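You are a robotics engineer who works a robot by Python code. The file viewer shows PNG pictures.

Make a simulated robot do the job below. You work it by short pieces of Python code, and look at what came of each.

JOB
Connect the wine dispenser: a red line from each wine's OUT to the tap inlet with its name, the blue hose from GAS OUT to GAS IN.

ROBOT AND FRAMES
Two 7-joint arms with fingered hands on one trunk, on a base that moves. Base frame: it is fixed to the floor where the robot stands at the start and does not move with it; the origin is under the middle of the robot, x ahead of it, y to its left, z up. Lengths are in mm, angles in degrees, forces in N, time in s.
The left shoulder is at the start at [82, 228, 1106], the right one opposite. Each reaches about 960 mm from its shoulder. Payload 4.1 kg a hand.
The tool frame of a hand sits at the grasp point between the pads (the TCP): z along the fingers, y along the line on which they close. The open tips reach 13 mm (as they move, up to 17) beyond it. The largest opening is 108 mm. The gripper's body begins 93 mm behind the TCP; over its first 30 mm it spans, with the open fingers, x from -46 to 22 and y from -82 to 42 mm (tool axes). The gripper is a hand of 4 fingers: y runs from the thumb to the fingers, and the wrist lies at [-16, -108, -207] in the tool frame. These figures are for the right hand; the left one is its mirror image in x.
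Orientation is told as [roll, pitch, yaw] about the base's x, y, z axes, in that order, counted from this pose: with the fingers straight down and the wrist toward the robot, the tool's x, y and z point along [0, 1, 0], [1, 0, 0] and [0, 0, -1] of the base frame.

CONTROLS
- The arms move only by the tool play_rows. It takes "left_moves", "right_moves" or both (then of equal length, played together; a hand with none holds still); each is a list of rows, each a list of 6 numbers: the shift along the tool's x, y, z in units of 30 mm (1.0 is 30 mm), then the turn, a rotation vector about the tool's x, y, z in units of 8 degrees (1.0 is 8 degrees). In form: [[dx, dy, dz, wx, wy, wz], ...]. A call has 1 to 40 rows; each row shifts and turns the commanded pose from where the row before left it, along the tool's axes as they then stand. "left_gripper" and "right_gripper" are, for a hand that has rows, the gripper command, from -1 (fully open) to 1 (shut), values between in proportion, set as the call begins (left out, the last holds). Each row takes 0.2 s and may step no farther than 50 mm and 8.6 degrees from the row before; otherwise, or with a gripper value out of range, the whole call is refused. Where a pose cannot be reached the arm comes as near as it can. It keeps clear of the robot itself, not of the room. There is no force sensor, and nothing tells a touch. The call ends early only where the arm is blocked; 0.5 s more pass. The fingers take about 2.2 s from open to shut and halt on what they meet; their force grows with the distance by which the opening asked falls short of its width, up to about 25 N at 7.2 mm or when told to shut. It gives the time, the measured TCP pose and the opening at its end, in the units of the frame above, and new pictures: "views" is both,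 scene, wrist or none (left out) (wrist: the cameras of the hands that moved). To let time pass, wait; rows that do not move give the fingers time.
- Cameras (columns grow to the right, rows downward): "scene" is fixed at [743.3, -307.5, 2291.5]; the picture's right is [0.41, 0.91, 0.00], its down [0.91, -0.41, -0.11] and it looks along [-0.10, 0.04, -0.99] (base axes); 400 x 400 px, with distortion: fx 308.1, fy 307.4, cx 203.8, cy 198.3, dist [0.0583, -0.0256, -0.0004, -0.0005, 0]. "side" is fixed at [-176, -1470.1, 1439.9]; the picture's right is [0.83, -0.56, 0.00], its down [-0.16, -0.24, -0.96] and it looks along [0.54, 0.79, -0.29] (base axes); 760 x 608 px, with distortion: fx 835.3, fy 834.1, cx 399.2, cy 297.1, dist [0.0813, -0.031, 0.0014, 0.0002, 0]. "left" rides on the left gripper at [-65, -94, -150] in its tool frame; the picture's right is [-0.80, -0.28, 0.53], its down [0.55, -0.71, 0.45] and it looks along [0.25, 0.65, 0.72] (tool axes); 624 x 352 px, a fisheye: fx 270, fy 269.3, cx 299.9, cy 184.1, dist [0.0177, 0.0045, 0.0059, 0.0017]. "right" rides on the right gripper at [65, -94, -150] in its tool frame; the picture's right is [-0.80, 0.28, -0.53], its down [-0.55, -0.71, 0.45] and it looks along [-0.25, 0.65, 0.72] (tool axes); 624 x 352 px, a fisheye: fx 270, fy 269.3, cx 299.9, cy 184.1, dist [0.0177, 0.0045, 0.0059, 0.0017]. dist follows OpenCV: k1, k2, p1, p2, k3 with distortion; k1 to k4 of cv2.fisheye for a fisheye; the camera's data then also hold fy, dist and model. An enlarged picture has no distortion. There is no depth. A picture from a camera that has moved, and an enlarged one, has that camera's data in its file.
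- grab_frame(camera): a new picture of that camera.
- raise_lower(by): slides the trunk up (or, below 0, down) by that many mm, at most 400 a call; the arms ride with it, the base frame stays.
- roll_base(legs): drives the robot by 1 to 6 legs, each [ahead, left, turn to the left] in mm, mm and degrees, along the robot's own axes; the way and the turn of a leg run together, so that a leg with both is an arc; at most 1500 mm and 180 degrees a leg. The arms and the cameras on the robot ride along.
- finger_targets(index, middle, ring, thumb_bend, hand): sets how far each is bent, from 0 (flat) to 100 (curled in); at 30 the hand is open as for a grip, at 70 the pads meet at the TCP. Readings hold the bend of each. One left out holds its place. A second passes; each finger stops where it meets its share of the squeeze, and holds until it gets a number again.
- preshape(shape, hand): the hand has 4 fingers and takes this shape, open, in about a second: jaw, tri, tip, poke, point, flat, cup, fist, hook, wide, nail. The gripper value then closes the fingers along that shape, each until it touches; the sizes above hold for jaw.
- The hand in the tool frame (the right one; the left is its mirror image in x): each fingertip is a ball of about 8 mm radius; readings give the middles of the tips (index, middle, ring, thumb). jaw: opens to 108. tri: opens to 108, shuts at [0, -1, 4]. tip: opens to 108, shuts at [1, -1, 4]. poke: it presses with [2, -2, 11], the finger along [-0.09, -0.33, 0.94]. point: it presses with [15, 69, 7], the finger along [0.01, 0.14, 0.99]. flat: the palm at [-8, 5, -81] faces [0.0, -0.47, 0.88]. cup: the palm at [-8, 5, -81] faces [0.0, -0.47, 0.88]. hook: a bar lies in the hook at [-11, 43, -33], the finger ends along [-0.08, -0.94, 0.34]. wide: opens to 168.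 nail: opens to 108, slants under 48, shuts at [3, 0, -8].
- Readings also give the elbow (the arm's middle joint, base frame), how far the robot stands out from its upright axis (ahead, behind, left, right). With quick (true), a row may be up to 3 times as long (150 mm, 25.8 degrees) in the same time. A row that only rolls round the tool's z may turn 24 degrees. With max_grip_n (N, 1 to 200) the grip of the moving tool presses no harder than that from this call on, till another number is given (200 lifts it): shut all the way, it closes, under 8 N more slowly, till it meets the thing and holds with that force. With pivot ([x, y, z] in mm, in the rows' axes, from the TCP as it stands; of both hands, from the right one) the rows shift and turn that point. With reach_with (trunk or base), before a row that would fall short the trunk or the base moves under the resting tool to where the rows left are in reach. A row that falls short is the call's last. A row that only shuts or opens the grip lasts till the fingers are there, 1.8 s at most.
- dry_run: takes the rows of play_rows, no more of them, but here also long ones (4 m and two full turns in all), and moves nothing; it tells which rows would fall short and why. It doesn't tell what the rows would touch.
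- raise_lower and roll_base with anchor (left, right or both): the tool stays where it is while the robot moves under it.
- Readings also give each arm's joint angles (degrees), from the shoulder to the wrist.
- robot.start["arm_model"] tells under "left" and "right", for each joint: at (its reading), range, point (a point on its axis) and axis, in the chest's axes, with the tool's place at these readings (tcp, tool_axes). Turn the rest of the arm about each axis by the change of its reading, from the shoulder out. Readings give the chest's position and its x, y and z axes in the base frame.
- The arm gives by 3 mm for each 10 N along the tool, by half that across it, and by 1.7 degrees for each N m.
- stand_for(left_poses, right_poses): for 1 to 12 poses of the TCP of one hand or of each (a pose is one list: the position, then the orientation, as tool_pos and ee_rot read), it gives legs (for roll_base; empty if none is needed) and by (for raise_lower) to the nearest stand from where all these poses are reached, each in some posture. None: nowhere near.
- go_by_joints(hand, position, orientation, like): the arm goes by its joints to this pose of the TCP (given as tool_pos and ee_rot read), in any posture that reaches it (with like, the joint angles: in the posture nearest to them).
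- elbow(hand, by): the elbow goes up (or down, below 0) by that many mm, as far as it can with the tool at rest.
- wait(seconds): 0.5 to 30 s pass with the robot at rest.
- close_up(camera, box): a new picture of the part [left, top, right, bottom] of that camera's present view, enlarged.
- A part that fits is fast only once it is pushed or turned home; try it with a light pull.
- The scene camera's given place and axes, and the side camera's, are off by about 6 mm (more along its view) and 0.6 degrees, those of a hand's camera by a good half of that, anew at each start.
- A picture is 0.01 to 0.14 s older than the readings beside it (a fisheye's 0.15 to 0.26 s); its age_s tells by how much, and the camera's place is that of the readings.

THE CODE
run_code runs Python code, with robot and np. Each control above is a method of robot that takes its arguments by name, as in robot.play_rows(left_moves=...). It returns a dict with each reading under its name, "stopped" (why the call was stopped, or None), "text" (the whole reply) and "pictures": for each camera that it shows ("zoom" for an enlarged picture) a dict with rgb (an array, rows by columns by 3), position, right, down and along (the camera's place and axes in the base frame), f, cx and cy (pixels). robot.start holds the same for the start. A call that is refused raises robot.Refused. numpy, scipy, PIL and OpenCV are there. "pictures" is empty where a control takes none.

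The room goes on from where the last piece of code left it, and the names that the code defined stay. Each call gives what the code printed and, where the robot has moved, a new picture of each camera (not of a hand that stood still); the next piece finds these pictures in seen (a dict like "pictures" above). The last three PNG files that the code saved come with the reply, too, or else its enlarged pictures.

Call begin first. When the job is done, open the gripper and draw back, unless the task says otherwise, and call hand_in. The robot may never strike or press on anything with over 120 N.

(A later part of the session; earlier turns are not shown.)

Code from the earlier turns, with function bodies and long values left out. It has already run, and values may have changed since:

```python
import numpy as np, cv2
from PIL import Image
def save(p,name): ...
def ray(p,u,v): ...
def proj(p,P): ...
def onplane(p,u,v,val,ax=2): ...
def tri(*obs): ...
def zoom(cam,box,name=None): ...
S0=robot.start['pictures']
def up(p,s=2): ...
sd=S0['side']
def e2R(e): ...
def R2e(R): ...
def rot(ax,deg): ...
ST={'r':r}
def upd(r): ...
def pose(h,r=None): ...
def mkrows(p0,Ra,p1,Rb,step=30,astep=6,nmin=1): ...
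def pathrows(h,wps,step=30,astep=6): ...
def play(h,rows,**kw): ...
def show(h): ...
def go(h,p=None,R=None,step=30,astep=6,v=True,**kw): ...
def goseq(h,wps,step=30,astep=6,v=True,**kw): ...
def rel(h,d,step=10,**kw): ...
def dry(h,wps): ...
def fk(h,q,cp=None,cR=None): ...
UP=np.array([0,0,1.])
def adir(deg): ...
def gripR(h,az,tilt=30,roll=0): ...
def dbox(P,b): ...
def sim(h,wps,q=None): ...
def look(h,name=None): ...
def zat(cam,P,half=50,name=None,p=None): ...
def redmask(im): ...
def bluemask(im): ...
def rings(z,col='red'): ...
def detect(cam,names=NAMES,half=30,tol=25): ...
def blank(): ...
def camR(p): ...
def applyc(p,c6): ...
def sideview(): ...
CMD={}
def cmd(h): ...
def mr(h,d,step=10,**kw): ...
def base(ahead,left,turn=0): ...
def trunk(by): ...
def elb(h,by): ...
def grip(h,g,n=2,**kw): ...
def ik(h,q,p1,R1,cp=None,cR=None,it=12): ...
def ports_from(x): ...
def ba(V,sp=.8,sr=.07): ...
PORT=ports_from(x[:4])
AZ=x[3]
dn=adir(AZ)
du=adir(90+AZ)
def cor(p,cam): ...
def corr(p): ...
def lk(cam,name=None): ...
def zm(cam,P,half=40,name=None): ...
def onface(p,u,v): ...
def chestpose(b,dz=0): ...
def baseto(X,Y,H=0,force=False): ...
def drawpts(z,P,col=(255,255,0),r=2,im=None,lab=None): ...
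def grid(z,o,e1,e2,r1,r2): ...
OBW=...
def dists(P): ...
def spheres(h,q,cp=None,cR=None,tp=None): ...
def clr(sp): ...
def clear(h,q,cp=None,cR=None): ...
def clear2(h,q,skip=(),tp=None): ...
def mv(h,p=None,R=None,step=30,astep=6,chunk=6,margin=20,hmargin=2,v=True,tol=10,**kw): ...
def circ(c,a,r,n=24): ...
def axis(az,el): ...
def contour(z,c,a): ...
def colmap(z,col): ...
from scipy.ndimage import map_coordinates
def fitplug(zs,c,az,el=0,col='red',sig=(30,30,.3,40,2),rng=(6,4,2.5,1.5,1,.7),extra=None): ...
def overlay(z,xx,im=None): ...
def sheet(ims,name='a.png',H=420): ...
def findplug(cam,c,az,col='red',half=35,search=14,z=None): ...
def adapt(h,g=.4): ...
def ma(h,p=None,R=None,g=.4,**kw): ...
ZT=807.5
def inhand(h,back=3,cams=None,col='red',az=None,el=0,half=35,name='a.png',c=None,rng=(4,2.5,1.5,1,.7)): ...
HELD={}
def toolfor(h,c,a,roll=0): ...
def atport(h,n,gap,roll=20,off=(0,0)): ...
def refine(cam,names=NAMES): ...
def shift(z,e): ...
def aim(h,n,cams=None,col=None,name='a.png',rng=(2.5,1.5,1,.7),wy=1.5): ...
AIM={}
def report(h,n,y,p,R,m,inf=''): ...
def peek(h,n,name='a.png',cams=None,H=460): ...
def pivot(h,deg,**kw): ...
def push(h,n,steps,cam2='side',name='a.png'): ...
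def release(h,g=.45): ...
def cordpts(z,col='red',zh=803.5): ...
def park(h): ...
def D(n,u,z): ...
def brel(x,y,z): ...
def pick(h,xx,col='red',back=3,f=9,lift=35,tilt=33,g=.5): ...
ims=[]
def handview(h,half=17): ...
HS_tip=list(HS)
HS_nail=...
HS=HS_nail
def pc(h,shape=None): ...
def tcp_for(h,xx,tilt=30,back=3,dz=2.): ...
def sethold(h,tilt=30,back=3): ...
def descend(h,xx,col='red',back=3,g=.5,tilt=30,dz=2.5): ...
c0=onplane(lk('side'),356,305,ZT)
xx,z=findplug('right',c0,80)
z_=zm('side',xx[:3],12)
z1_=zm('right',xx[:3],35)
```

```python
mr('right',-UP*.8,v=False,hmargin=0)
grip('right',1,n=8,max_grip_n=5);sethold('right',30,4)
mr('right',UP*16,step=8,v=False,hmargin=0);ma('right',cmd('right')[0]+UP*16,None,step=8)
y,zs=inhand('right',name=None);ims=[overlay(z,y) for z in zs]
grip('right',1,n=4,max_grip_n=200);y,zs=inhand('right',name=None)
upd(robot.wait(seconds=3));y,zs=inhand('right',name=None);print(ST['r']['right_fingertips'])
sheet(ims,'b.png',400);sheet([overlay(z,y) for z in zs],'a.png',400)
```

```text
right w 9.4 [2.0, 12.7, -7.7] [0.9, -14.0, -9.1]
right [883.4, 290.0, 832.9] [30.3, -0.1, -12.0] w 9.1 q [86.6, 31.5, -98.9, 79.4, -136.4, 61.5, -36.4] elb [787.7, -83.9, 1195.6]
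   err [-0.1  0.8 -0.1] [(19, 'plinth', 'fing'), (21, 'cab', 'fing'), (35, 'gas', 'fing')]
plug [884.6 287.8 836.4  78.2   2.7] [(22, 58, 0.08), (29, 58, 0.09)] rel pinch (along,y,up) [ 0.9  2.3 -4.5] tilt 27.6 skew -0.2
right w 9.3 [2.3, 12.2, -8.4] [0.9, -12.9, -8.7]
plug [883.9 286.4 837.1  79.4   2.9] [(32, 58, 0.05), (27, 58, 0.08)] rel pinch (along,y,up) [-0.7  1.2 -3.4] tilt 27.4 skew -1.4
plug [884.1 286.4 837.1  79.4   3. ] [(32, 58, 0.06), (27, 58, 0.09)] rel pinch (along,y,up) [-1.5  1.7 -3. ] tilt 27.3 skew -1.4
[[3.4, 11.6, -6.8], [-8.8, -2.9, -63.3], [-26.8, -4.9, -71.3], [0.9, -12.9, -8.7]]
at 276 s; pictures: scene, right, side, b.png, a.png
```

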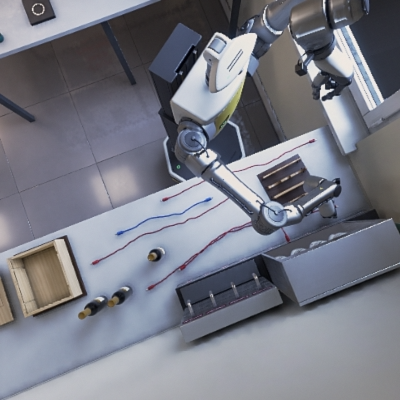

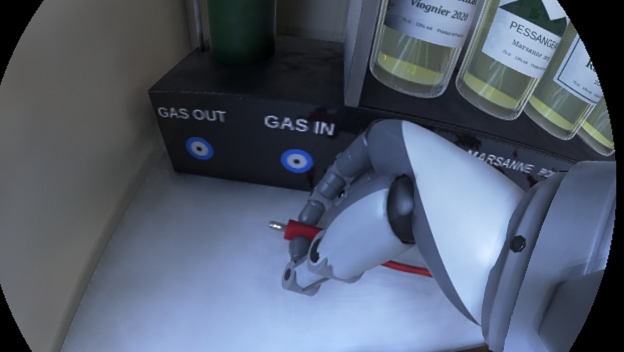

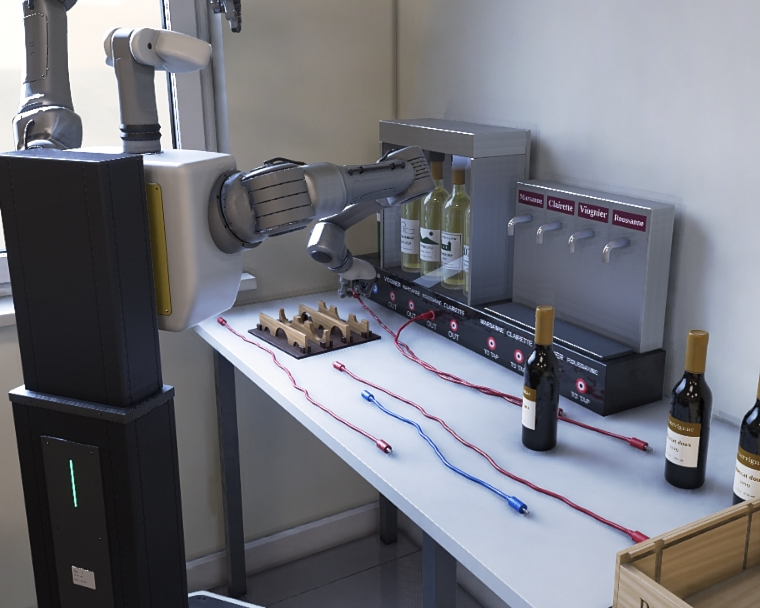

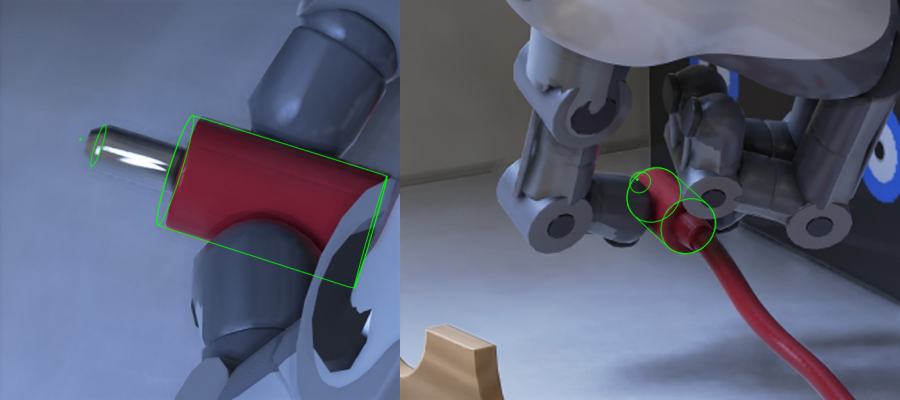

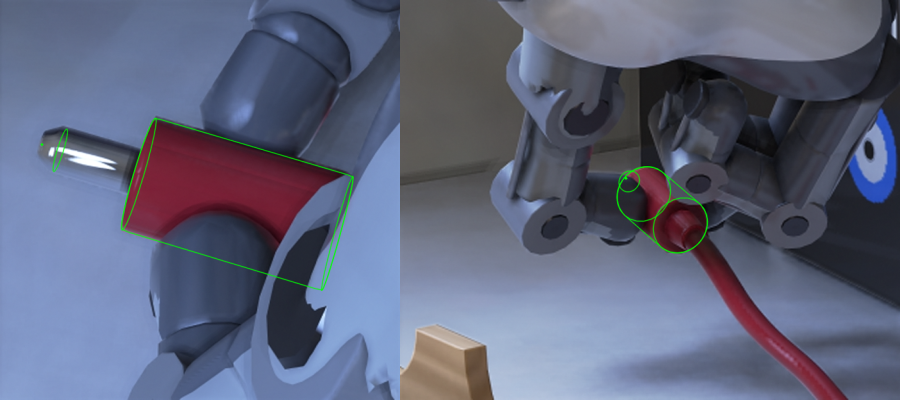

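```python
def ringloc(z,n,rad=4.5):
    im=cv2.GaussianBlur(z['rgb'].astype(np.float32),(0,0),1.);s=im.sum(2)+30
    m=((im[...,0]-im[...,1])/s) if n[0]!='G' else ((im[...,2]-im[...,0])/s)
    Rin=proj(z,np.vstack([circ(PORT[n],dn,r,48) for r in(9.8,11.5,13.2)]));Rw=proj(z,np.vstack([circ(PORT[n],dn,r,48) for r in(6.,7.8)]));Ro=proj(z,circ(PORT[n],dn,15.,48))
    c=proj(z,PORT[n])[0];o,d=ray(z,*c);e=np.cross(d,UP+dn*.3);e/=np.linalg.norm(e);sc=np.linalg.norm(proj(z,PORT[n]+e)[0]-c)
    def score(G):
        f=lambda P:np.clip(map_coordinates(m,[(P[None,:,1]+G[:,None,1]).ravel(),(P[None,:,0]+G[:,None,0]).ravel()],order=1,mode='nearest').reshape(len(G),-1),-.1,.2 if n[0]!='G' else .5).mean(1)
        return f(Rin)-.5*f(Rw)-.5*f(Ro)
    g=np.arange(-rad,rad+.01,.3)*sc;G=np.array([(a,b) for a in g for b in g]);S=score(G);b=G[S.argmax()]
    g=np.arange(-.3,.31,.06)*sc;G=b+np.array([(a,b) for a in g for b in g]);S=score(G)
    return c+G[S.argmax()],S.max()
def refine2(cam,n):
    z=zm(cam,PORT[n]-dn*8,35 if cam!='side' else 13);uv,s=ringloc(z,n);o,d=ray(z,*uv);v=PORT[n]-o;e=v-(v@d)*d
    print('ring',cam,'score %.3f'%s,e,end='; ');return np.r_[e if s>.02 else np.zeros(3),0,0,0]
def aim(h,n,cams=None,col=None,name='a.png',rng=(2.5,1.5,1,.7),wy=2.5):
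    col=col or ('blue' if n[0]=='G' else 'red');cams=cams or [h,'side']
    E={k:refine2(k,n) for k in cams};print()
    p,R=pose(h);p=p+E[h][:3];ft=np.array(ST['r'][h+'_fingertips']);m=p+R@((ft[0]+ft[3])/2)
    a=R@HELD[h][1];c=p+R@HELD[h][0]
    zs=[shift(zm(k,c+a*16,35 if k!='side' else 12),E[k]) for k in cams]
    ex=lambda y:np.array([(y[:3]-m-((y[:3]-m)@axis(*y[3:5]))*axis(*y[3:5]))@R[:,1]/wy])
    y,inf=fitplug(zs,c,np.degrees(np.arctan2(a[1],a[0])),np.degrees(np.arcsin(a[2])),col,sig=(3,3,3,6,6),rng=rng,extra=ex)
    report(h,n,y,p,R,m,inf)
    a=axis(*y[3:]);tip=y[:3]+a*26;hit=tip+dn*((PORT[n]-tip)@dn)
    sheet([drawpts(z,[hit],(0,255,255),2,drawpts(z,[PORT[n]],(255,255,0),2,overlay(z,y))) for z in zs],name,480);AIM.update(zs=zs,y=y,p=p,R=R,m=m);return y
def atport(h,n,gap,roll=10,off=(0,0),el=0):
    a=axis(AZ,el);return toolfor(h,PORT[n]-dn*gap-a*26+du*off[0]+UP*off[1],a,roll)
ma('right',*toolfor('right',[870,250,865],adir(45),5),step=20,v=False)
ma('right',*toolfor('right',[885,215,850],axis(5,3),10),step=20,v=False)
ma('right',*atport('right','VO',14,10,el=3),step=10)
y=aim('right','VO',rng=(4,2.5,1.5,1,.7))
```

```text
right [914.2, 212.9, 832.9] [29.9, 10.2, -94.0] w 9.4 q [82.1, 18.0, -87.6, 45.2, -113.7, 98.9, 3.6] elb [745.0, -11.2, 1141.8]
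   err [1.7 0.9 0. ] [(32, 'cab', 'cam'), (35, 'table', 'ring'), (39, 'plinth', 'fing')]
ring right score 0.148 [ 1.2 -0.9  0.6]; ring side score 0.205 [-0.1  0.1  0. ]; 
tip-port (n,u,z) [-10.7   1.6   0. ] daz 2.0 el 2.9 [(26, 56, 0.07), (7, 58, 0.04)] rel pinch [-0.5  1.2 -3.6]
at 282 s; pictures: scene, right, side, a.png
```

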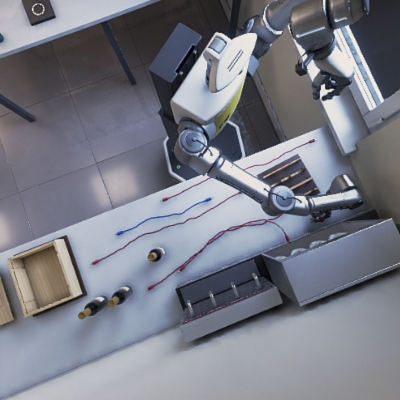

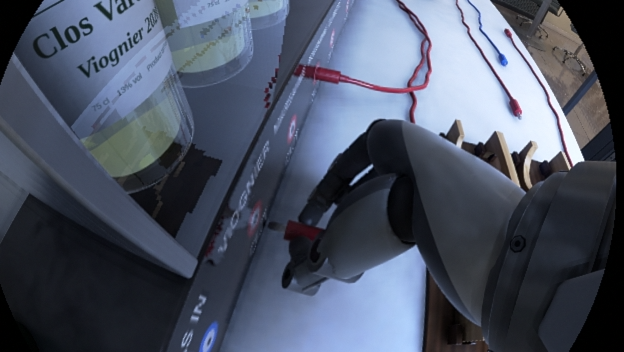

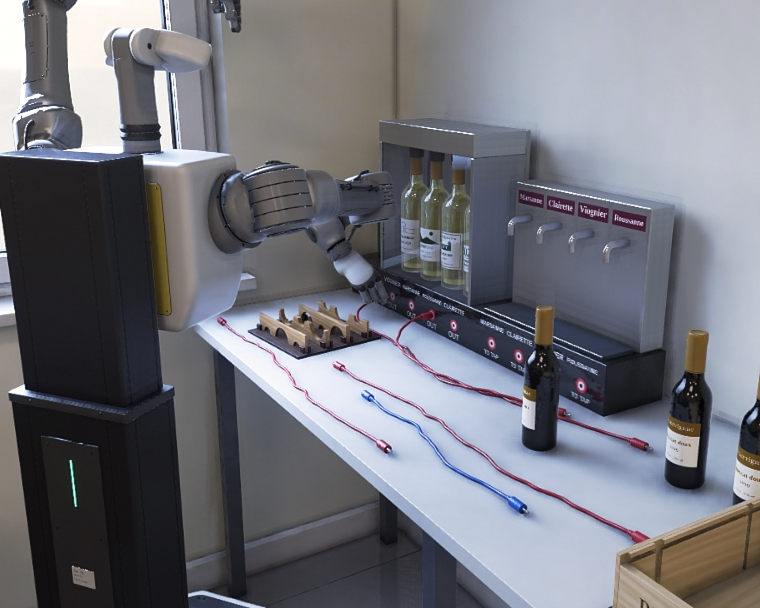

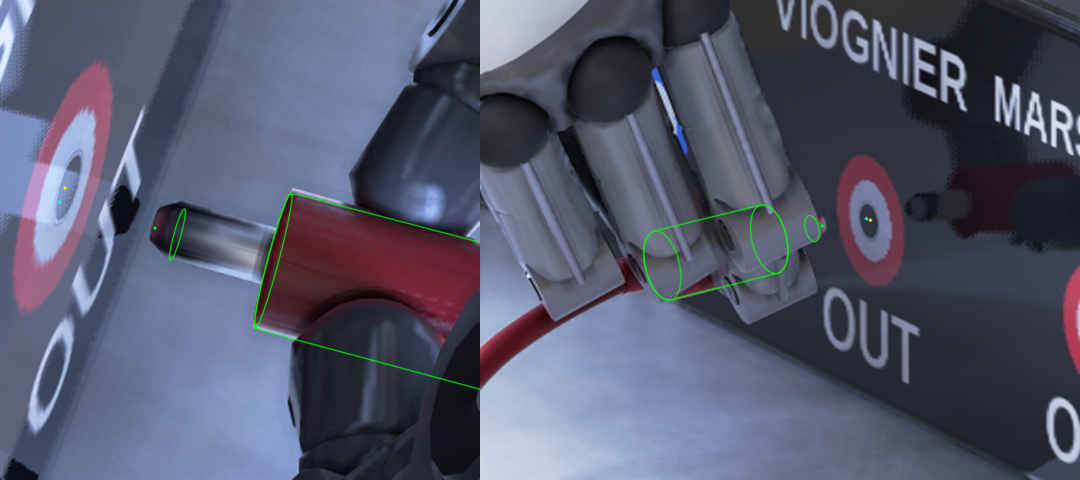

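```python
mv('right',*atport('right','VO',4,10,el=2.5),step=4)
y=aim('right','VO',name='b.png')
mv('right',*atport('right','VO',2,10,el=2.5),step=2,v=False)
push('right','VO',[5,4])
```

```text
right [919.4, 211.7, 832.3] [29.4, 10.2, -96.0] w 9.4 q [82.0, 17.0, -87.1, 41.7, -113.3, 98.9, 2.6] elb [742.6, -7.6, 1136.9]
   err [-2.6  0.8 -1.4] [(23, 'cab', 'cam'), (35, 'plinth', 'fing'), (35, 'table', 'ring')]
ring right score 0.101 [ 1.1  1.  -0.2]; ring side score 0.176 [-0.1  0.1  0.1]; 
tip-port (n,u,z) [-4.6  1.  -1.2] daz 0.4 el 3.3 [(25, 56, 0.07), (8, 58, 0.03)] rel pinch [ 0.4  2.1 -3.4]
lag [-1.3 -0.6  2.2] n -22.4 9.1 [3.1, 11.8, -6.4] [0.9, -12.9, -8.7]
lag [-1.   0.4  0.4] n -18.2 9.1 [3.0, 10.9, -8.3] [1.2, -12.7, -9.6]
at 286 s; pictures: scene, right, side, b.png, a.png
```

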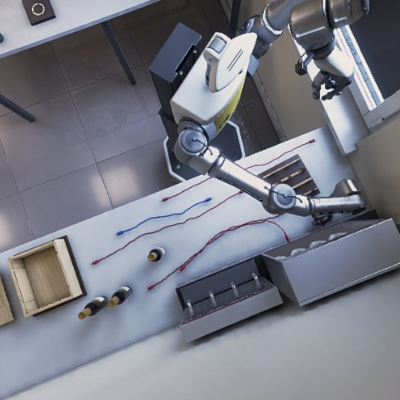

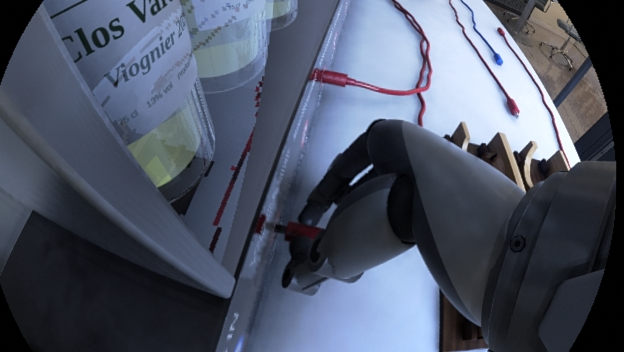

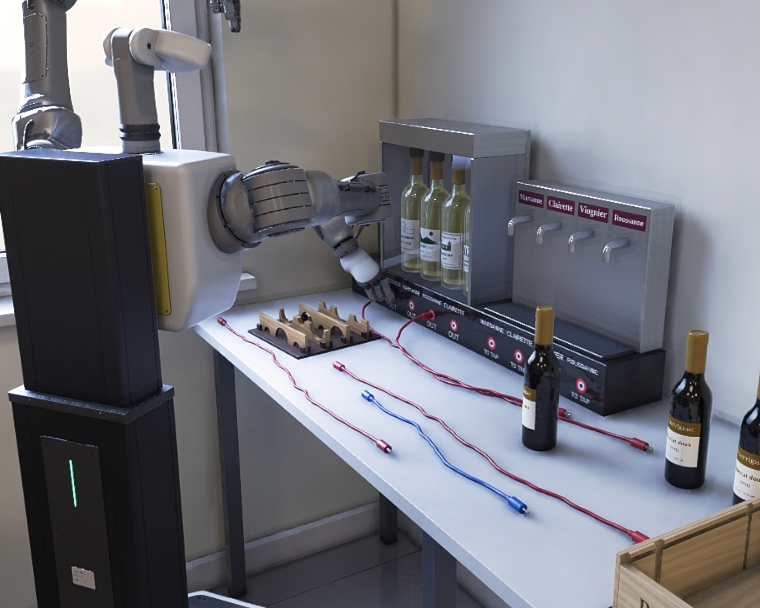

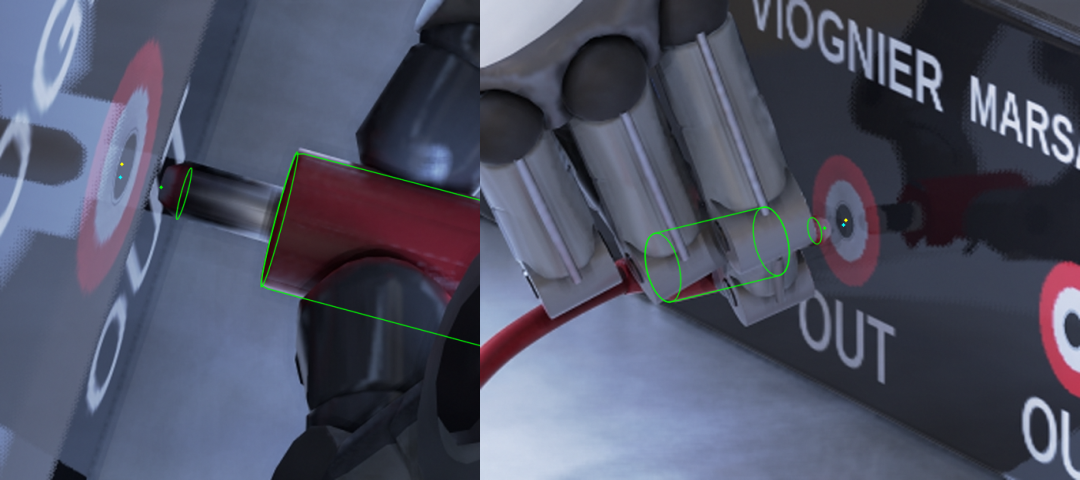

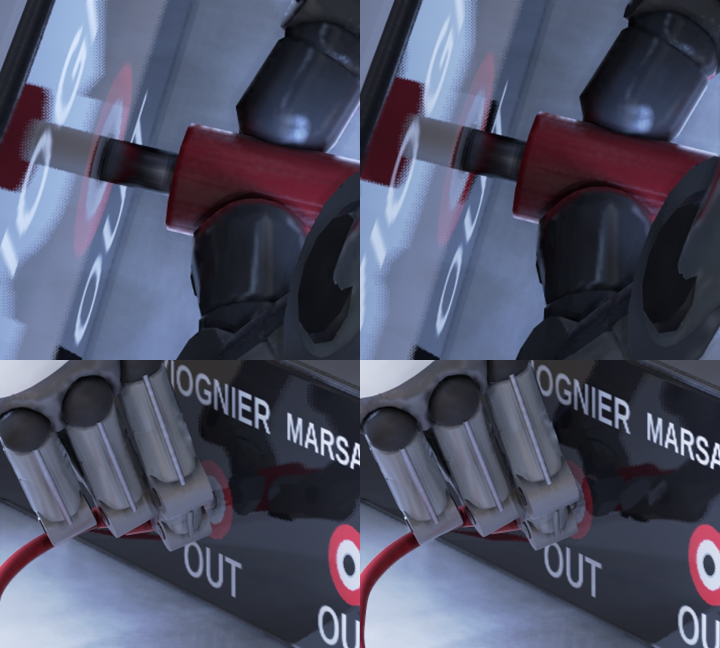

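```python
def regrip(h,n,depth=5,back=6,tilt=34,roll=10,dz=-.5,g=.58):
    grip(h,g,n=4);adapt(h,.6)
    R=gripR(h,AZ,tilt,roll);p=PORT[n]-dn*(26-depth+back)+UP*dz-R@pc(h)
    mv(h,p,R,step=3,astep=2.5,v=False,hmargin=-2)
    e=refine2(h,n);pm,Rm=pose(h);d=(p-(pm+e[:3]));print('corr',d)
    d=np.clip(d*.7,-2.5,2.5);mr(h,d,v=False);CMD[h]=(p,cmd(h)[1])
    im=zm(h,PORT[n]-dn*18,35)['rgb'];grip(h,1,n=6,max_grip_n=200);return im
im=regrip('right','VO');sheet([im,zm('right',PORT['VO']-dn*18,35)['rgb'],zm('side',PORT['VO']-dn*18,12)['rgb']],'b.png',360)
push('right','VO',[5,4,3])
```

```text
right w 23.2 [1.4, 19.2, -6.5] [0.2, -20.6, -9.2]
ring right score 0.099 [ 0.6  1.5 -0.5]; corr [-0.1 -1.6  0.6]
right w 10.3 [3.0, 11.3, -7.5] [2.3, -12.9, -8.9]
lag [-2.5 -0.3  0.4] n -21.6 10.7 [3.0, 11.3, -7.5] [1.2, -13.6, -9.9]
lag [-5.8 -1.1  1.6] n -20.8 10.7 [3.0, 11.3, -7.5] [1.2, -13.6, -9.9]
lag [-4.1 -0.5  1.3] n -16.1 10.7 [3.0, 11.3, -7.5] [1.2, -13.6, -9.9]
at 294 s; pictures: scene, right, side, b.png, a.png
```

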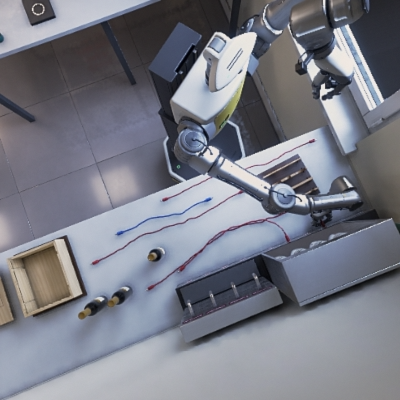

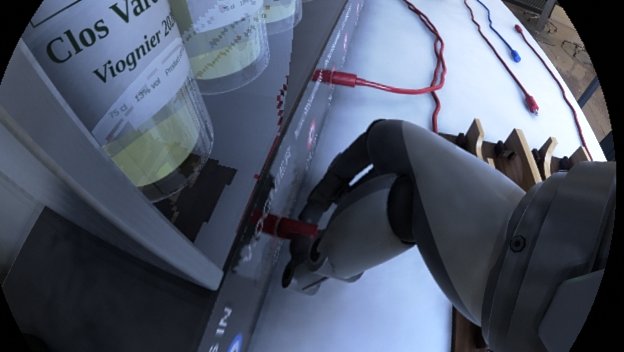

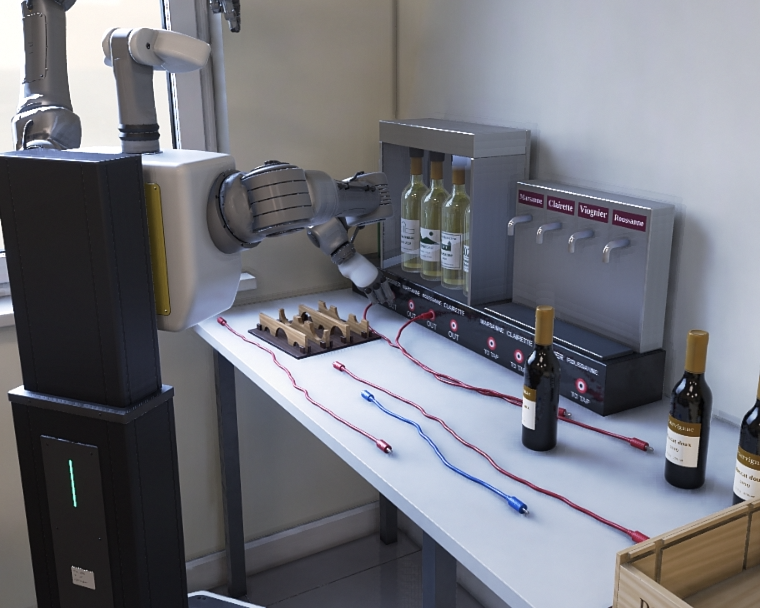

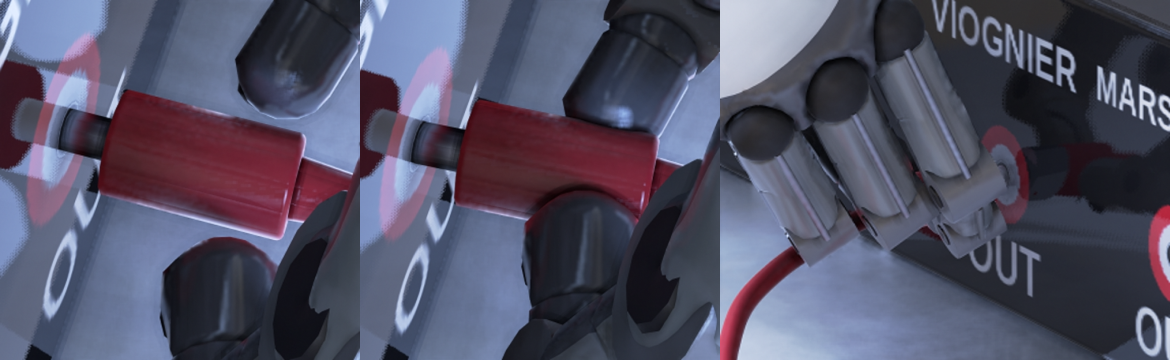

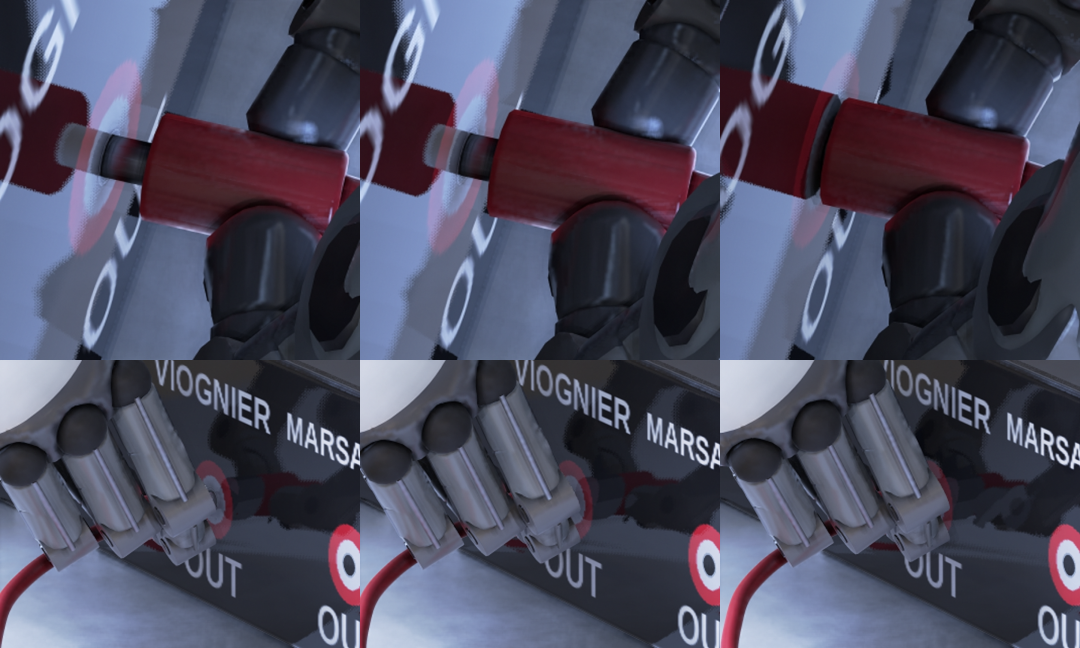

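```python
push('right','VO',[3,2.5,-11.5])
```

```text
lag [-5.9  0.8  1.6] n -14.9 10.7 [3.0, 11.3, -7.5] [1.2, -13.6, -9.9]
lag [-8.   1.   1.4] n -14.5 10.7 [3.0, 11.3, -7.5] [1.2, -13.6, -9.9]
lag [ 0.2 -1.8  1.4] n -17.8 9.9 [3.7, 10.9, -7.6] [0.8, -12.3, -8.7]
at 298 s; pictures: scene, side, a.png
```

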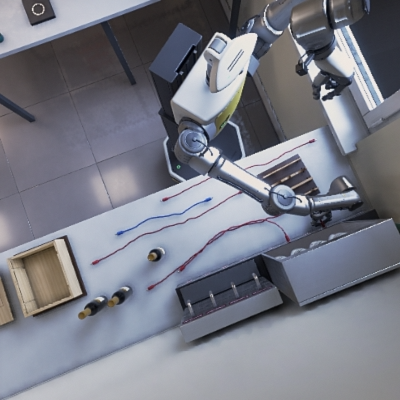

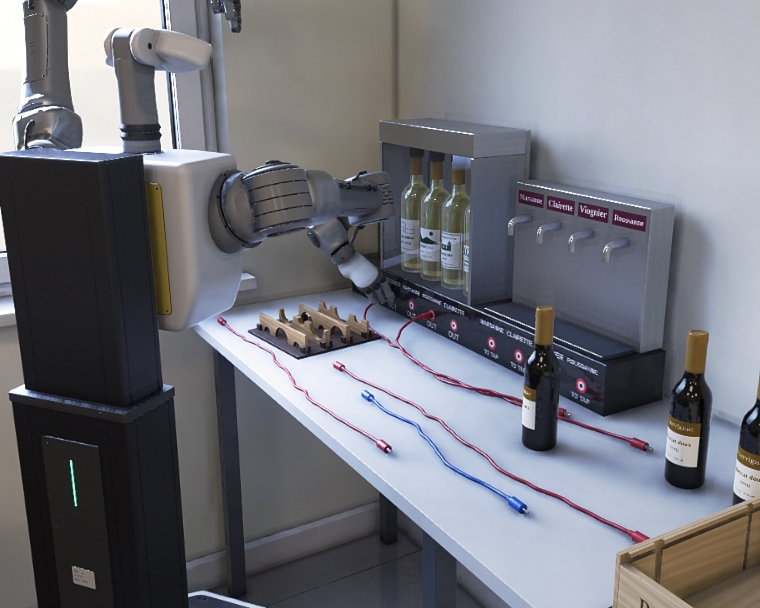

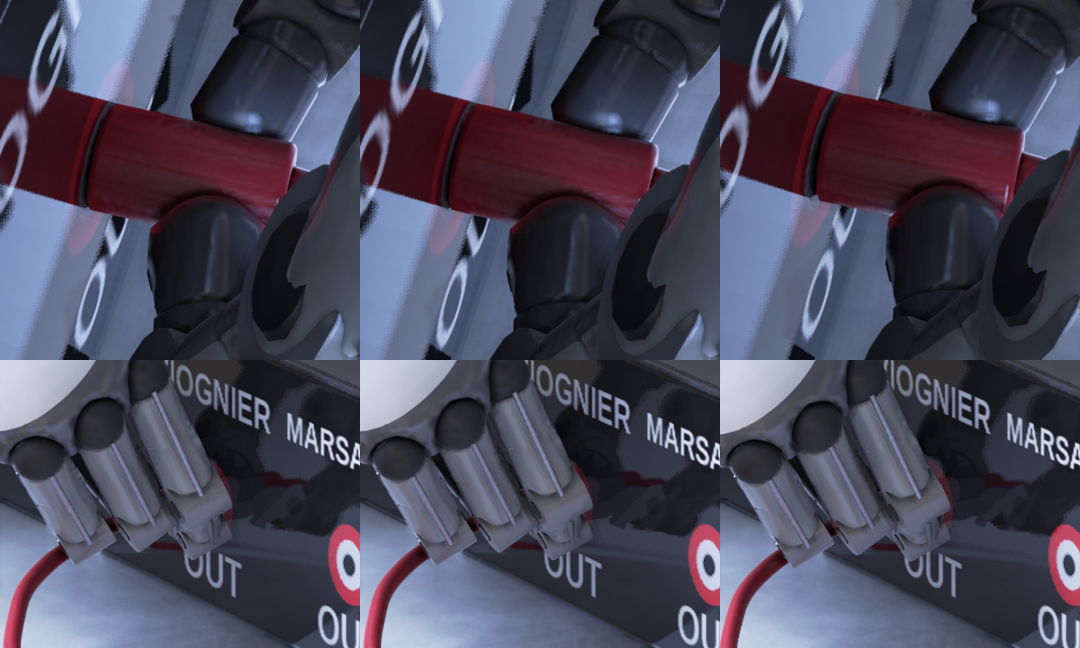

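```python
def release(h,g=.45):
    grip(h,g,n=4);p,R=cmd(h);mv(h,p+UP*24-dn*8,None,step=6,v=False);ma(h,p+UP*70-dn*45,None,step=15,g=.8,v=False)
mr('right',dn*9.5,step=2,v=False);mr('right',-dn*6.5,step=3,v=False)
release('right')
zA=zm('side',PORT['VO']-dn*15,16)
ma('right',[790,20,1020],gripR('right',30,30),v=False)
ma('right',[760,-130,1130],gripR('right',50,25))
sc=lk('scene');z=zm('scene',[820,-330,800],85)
sheet([zA['rgb']],'b.png',300);Image.fromarray(up(z)).save('a.png')
```

```text
right w 30.3 [0.4, 21.7, -8.3] [0.3, -22.5, -9.8]
right [762.8, -131.1, 1129.5] [25.0, 0.0, -40.4] w 30.3 q [128.3, 95.2, -103.3, 143.1, -100.1, 97.9, -32.5] elb [681.5, -455.7, 1380.3]
   err [ 2.8 -1.1 -0.5] [(142, 'cab', 'fing'), (162, 'tower', 'fing'), (270, 'bottle', 'elbow')]
at 311 s; pictures: scene, right, side, b.png, a.png
```

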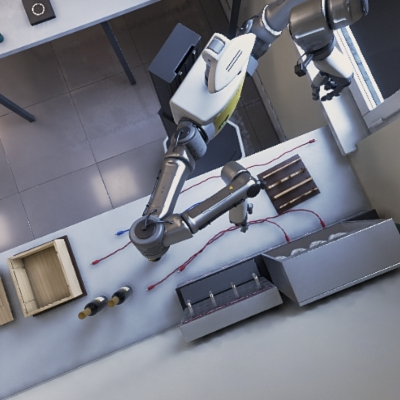

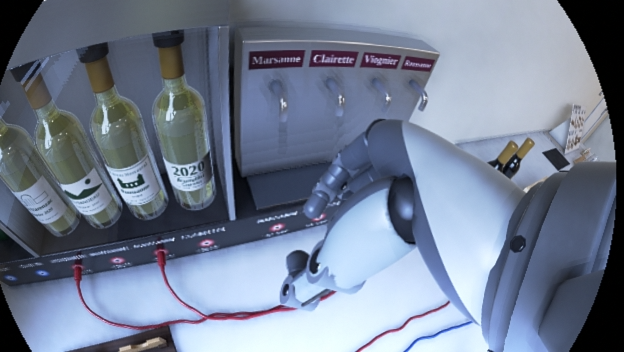

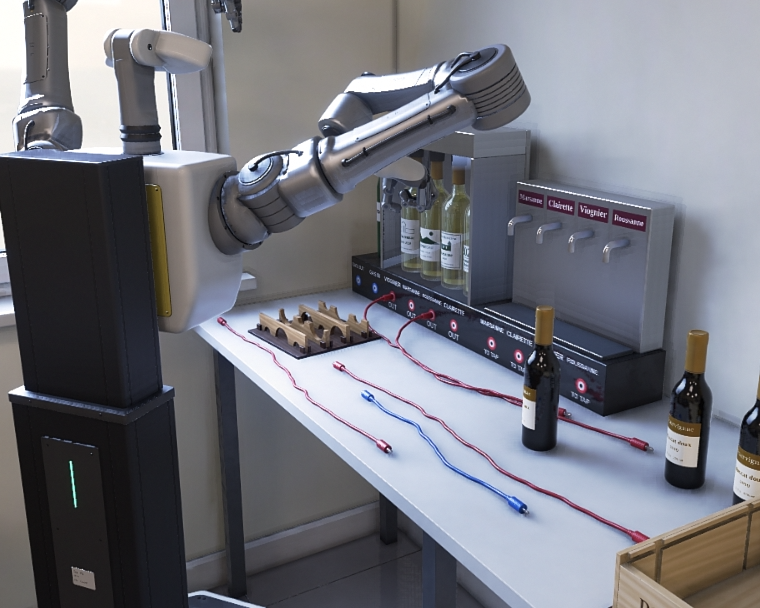

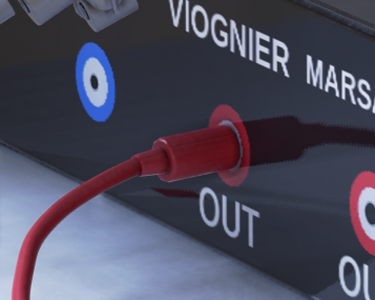

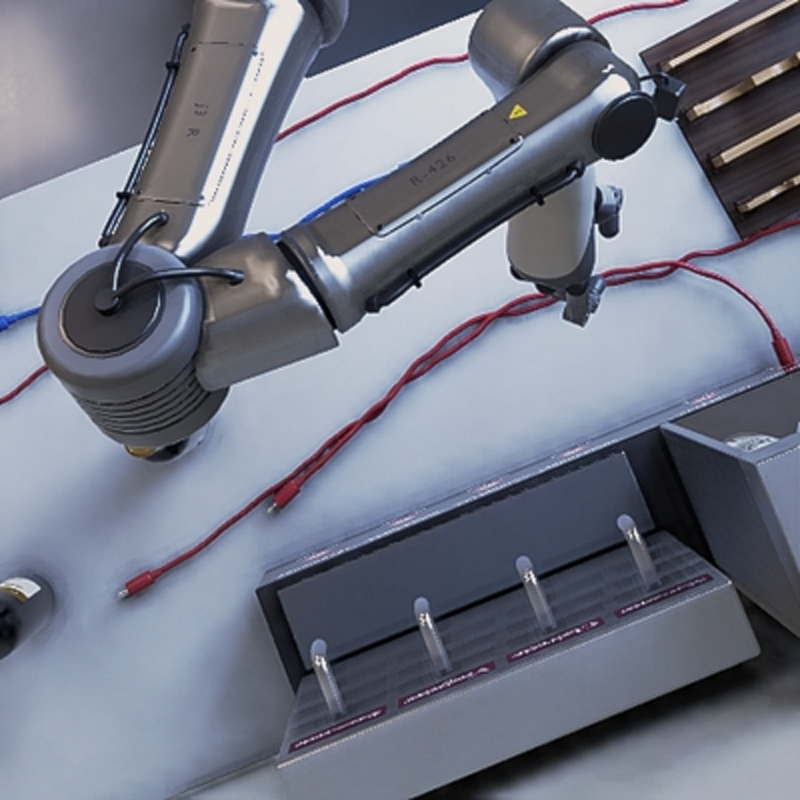

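```python
ma('right',[720,-200,1300],gripR('right',65,22),v=False);ma('right',brel(400,-330,1450),gripR('right',83,20))
baseto(225,-250,-20)
upd(robot.preshape(shape='nail',hand='left'));grip('left',.5,n=3)
sim('left',[([700,-250,1250],gripR('left',-80,25)),([800,-380,930],gripR('left',-100,33)),([835,-470,803],gripR('left',-112,33)),([840,-400,870],gripR('left',-60,33,10)),(PORT['VT']-dn*45,gripR('left',AZ,33,25)),(PORT['VT']-dn*15,gripR('left',AZ,33,25)),(PORT['RT']-dn*45,gripR('left',AZ,33,45)),(PORT['RT']-dn*15,gripR('left',AZ,33,45))])
```

```text
right [743.0, -139.6, 1447.8] [19.9, 0.1, -7.2] w 30.3 q [148.6, 94.2, -85.0, 98.0, -79.0, 111.4, -102.2] elb [641.2, -463.5, 1424.1]
   err [-1.3  2.5 -2.2] [(250, 'cab', 'fing'), (313, 'bottle', 'upper'), (316, 'tower', 'elbow')]
way (90, 'wall', 'elbow', 'left')
base [147.9, -217.6, -20.3] [446.0, 289.0, 400.0, 626.0]
left w 26.3 [-2.3, 20.3, -7.1] [0.0, -22.6, -8.0]
[ 700. -250. 1250.] q [128.  80. -91. 118. -90.  75. -75.] err 0.000 end [(208, 'cab', 'fing'), (233, 'wall', 'elbow'), (234, 'tower', 'fing')] worst (208, 'cab', 'fing')
[ 800. -380.  930.] q [  92.   56.  -99.  103. -132.   35.  -63.] err 0.000 end [(82, 'plinth', 'ring'), (91, 'tower', 'fing'), (125, 'cab', 'elbow')] worst (82, 'plinth', 'ring')
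[ 835. -470.  803.] q [  88.   33. -114.   70. -121.    9.  -76.] err 0.000 end [(6, 'plinth', 'fing'), (7, 'table', 'ring'), (39, 'tower', 'fing')] worst (6, 'plinth', 'fing')
[ 840. -400.  870.] q [  79.   42.  -83.   91. -134.   69.  -38.] err 0.000 end [(30, 'plinth', 'fing'), (63, 'tower', 'fing'), (70, 'table', 'ring')] worst (16, 'plinth', 'fing')
[ 871.4 -378.4  838.7] q [  73.   30.  -73.   72. -130.   91.    2.] err 0.000 end [(31, 'table', 'ring'), (47, 'plinth', 'fing'), (75, 'bottle', 'fore')] worst (31, 'plinth', 'fing')
[ 901.4 -380.   838.7] q [  74.   29.  -73.   66. -130.   88.   -3.] err 0.000 end [(17, 'plinth', 'fing'), (31, 'table', 'ring'), (49, 'tower', 'cam')] worst (17, 'plinth', 'fing')
[ 866.4 -468.2  838.7] q [  70.   26.  -66.   69. -130.   76.    7.] err 0.000 end [(20, 'table', 'ring'), (47, 'plinth', 'fing'), (48, 'bottle', 'wrist')] worst (20, 'table', 'ring')
[ 896.4 -469.9  838.7] q [  71.   25.  -65.   61. -129.   73.    1.] err 0.000 end [(17, 'plinth', 'fing'), (20, 'table', 'ring'), (49, 'tower', 'cam')] worst (17, 'plinth', 'fing')
at 323 s; pictures: scene, right, left, side
```

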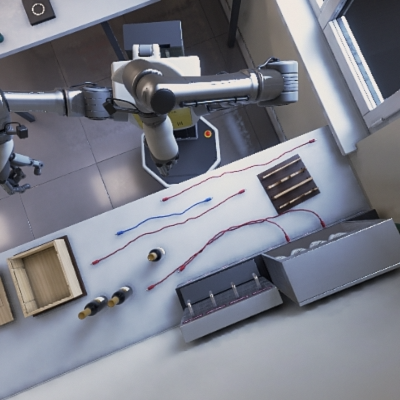

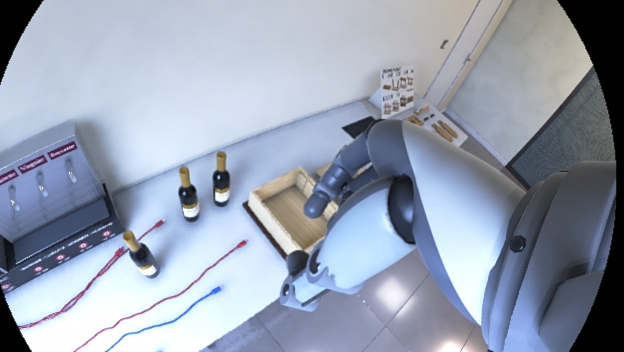

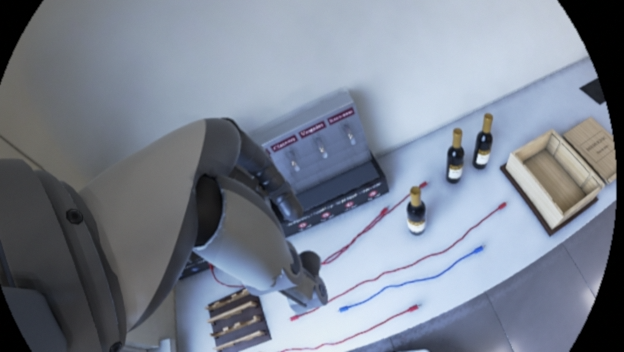

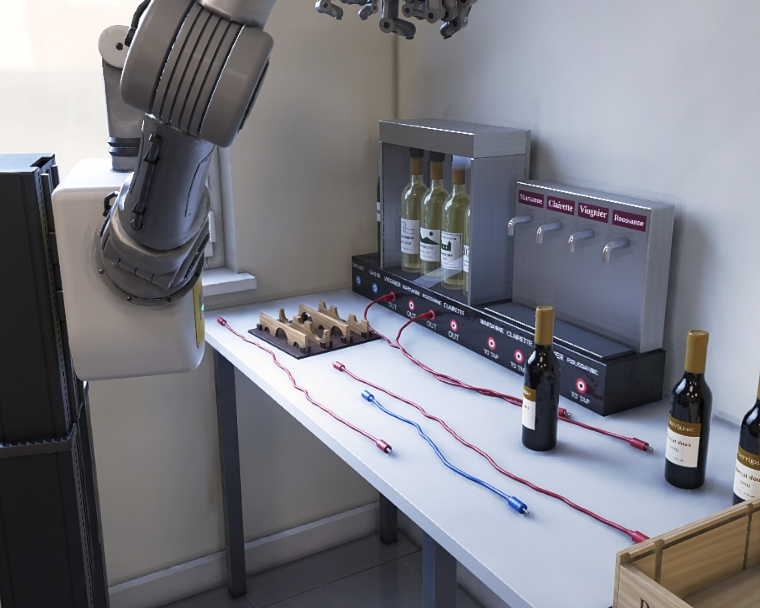

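```python
def baseto(X,Y,H=0,force=False):
    r=ST['r'];x0,y0,h0=r['robot x, y, heading'];w=(999,)
    for b in [[x0+(X-x0)*t,y0+(Y-y0)*t,h0] for t in np.linspace(0,1,6)]+[[X,Y,h0+(H-h0)*t] for t in np.linspace(0,1,6)]:
        cp,cR=chestpose(b)
        for h in('left','right'): w=min(w,clear(h,r[h+'_joint angles'],cp,cR)[0]+(h,))
    print('way',w)
    if w[0]<35 and not force: raise RuntimeError('base guard')
    d=rot(UP,-h0)@np.array([X-x0,Y-y0,0]);legs=[[float(d[0]),float(d[1]),0]] if np.linalg.norm(d)>5 else []
    if abs(H-h0)>1.5: legs.append([0,0,float(H-h0)])
    r=upd(robot.roll_base(legs=legs));CMD.clear();print('base',r['robot x, y, heading'])
baseto(215,-245,-20)
ma('left',[700,-250,1250],gripR('left',-80,25),v=False,g=.6);ma('left',[790,-370,950],gripR('left',-100,33),g=.5)
z=zm('left',[835,-470,805],60)
xx,z2=findplug('left',[838,-478],-115,search=20)
sheet([z['rgb'],overlay(z2,xx)],H=520)
```

```text
way (362, 'table', 'upper', 'left')
base [217.4, -245.8, -20.2]
left [791.6, -369.4, 951.0] [-32.9, -0.1, -10.1] w 26.3 q [94.2, 63.0, -98.4, 121.6, -138.7, 44.8, -52.3] elb [737.7, 62.9, 1293.7]
   err [1.6 0.6 1. ] [(96, 'cab', 'elbow'), (103, 'tower', 'fing'), (104, 'plinth', 'ring')]
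plug [ 848.4 -480.   807.5  -69.3    0. ] [(31, 58, 0.22)] 0.68
at 331 s; pictures: scene, right, left, side, a.png
```

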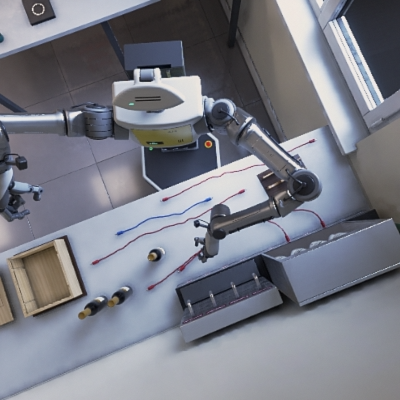

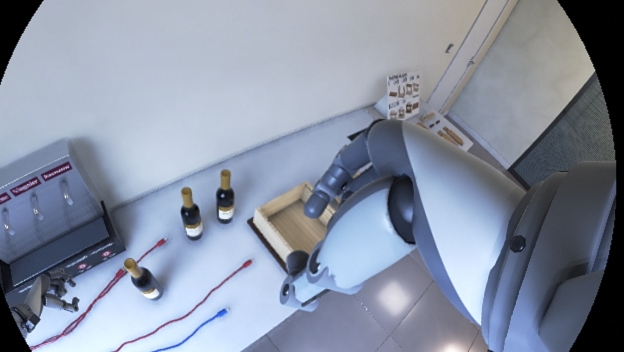

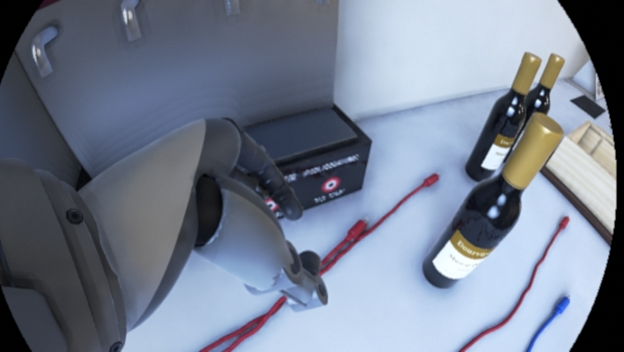

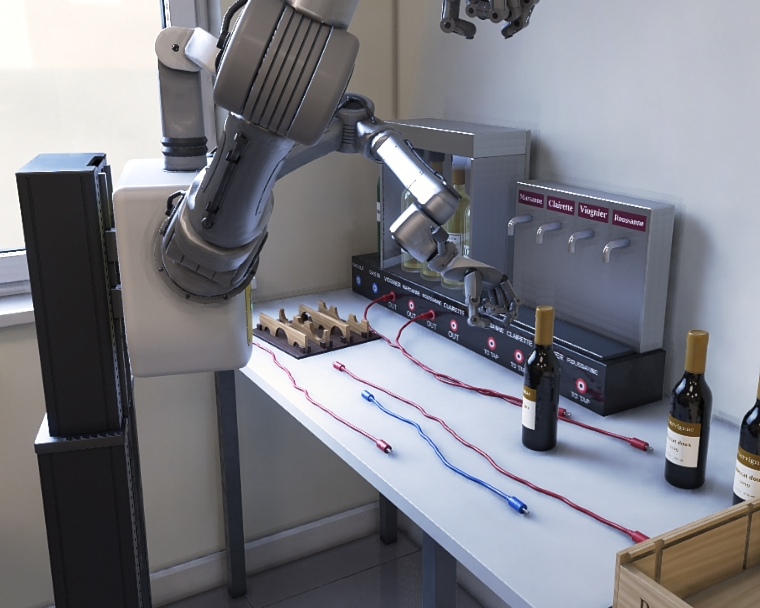

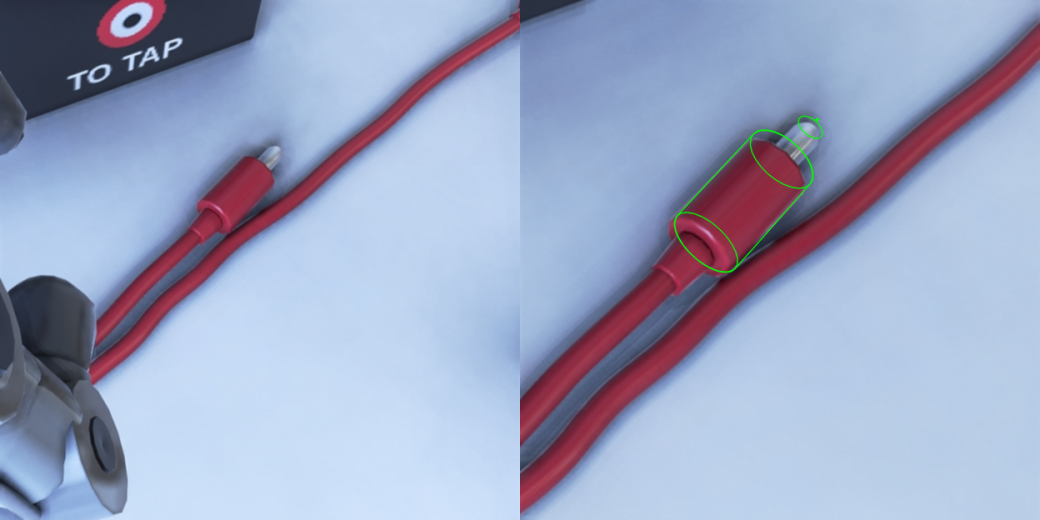

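```python
xx,z2=findplug('left',[848,-480],-72,z=z2,search=6);x3R=xx
C=cordpts(z);a=adir(xx[3]);b=np.cross(UP,a);L=np.stack([(C-xx[:3])@a,(C-xx[:3])@b],1)
for s in range(-90,61,10): k=abs(L[:,0]-s)<3;print(s,np.unique(np.round(L[k,1])))
x4R,z4=findplug('left',[842,-652],-85,search=20,half=30)
pl=lk('left');print('b2',tri((pl,529,54),(cor(sd,'side'),698,333)),'b3',tri((pl,556,56),(cor(S0['left'],'left'),537,-2)))
sheet([overlay(z2,xx),overlay(z4,x4R)],H=360)
```

```text
plug [ 847.8 -478.1  807.5  -69.6   -0. ] [(41, 58, 0.2)] 0.83
-90 []
-80 [-5. -4.]
-70 [-6. -5.  2.]
-60 [-6.  3.  4.]
-50 [-6.  3.  4.]
-40 [-7. -6.  3.]
-30 [-8.  2.  3.]
-20 [-9. -8.  1.  2.]
-10 [-7.]
0 [-12. -11.   1.]
10 [-14. -13.   1.]
20 [-16. -15.]
30 [-17. -16.  73.  74.  75.  76.  77.  78.  81.  83.  84.  85.  86.]
40 [-18. -17.  71.  72.  87.  88.]
50 [-19. -18.  72.  73.  84.  85.  89.]
60 [-21. -20.  78.]
plug [ 861.6 -630.7  807.5  -72.8    0. ] [(19, 58, 0.23)] 0.55
b2 (array([ 842.2, -752. , 1035.9]), [0.9, 0.9]) b3 (array([ 806.4, -819.5, 1031.6]), [18.9, 18.9])
at 331 s; pictures: a.png
```

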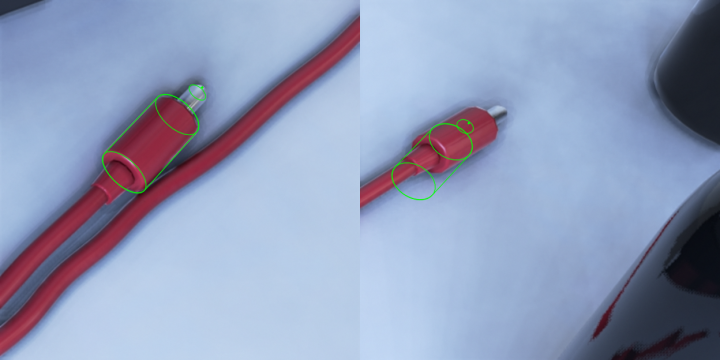

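```python
OBW['b2']=([808,-910,800],[878,-718,1040])
upd(robot.preshape(shape='tip',hand='left'));grip('left',.35,n=4);HS=HS_tip
fi=np.array(ST['r']['left_fingertips'][0]);R=gripR('left',-70,35)
P=x3R[:3]+a*-34+b*-4.;P[2]=811.5
ma('left',P+UP*50-R@fi,R,step=20,v=False);ma('left',P+UP*14-R@fi,R,step=8)
p,Rm=pose('left');z0=zm('left',P,35)
mv('left',P-R@fi,R,step=3)
z1_=zm('left',P,35)
mr('left',-b*30,step=4,chunk=10)
z2_=zm('left',P,45)
sheet([z0['rgb'],z1_['rgb'],z2_['rgb']],H=400)
```

```text
left w 33.7 [-0.2, 23.7, 3.4] [3.0, -26.0, 3.7]
left [806.5, -453.1, 827.3] [-34.7, -0.1, 20.1] w 33.7 q [79.1, 34.3, -93.0, 105.4, -151.9, 78.5, -24.0] elb [763.9, -94.3, 1157.3]
   err [-2.7  0.6 -0.9] [(30, 'table', 'fing'), (44, 'bottle', 'cam'), (73, 'plinth', 'fing')]
left [809.0, -453.2, 815.8] [-35.0, 0.2, 20.1] w 33.7 q [78.0, 34.0, -93.3, 104.2, -153.1, 77.2, -23.7] elb [761.9, -91.7, 1145.6]
   err [-0.2  0.5  1.6] [(18, 'table', 'fing'), (42, 'bottle', 'cam'), (71, 'plinth', 'fing')]
left [782.2, -465.7, 814.1] [-35.0, 0.1, 20.1] w 35.9 q [77.8, 31.1, -93.1, 105.9, -153.5, 81.5, -21.8] elb [759.2, -111.4, 1141.5]
   err [ 1.2 -1.5 -0.1] [(16, 'table', 'fing'), (38, 'bottle', 'fing'), (92, 'cab', 'elbow')]
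at 342 s; pictures: scene, left, side, a.png
```

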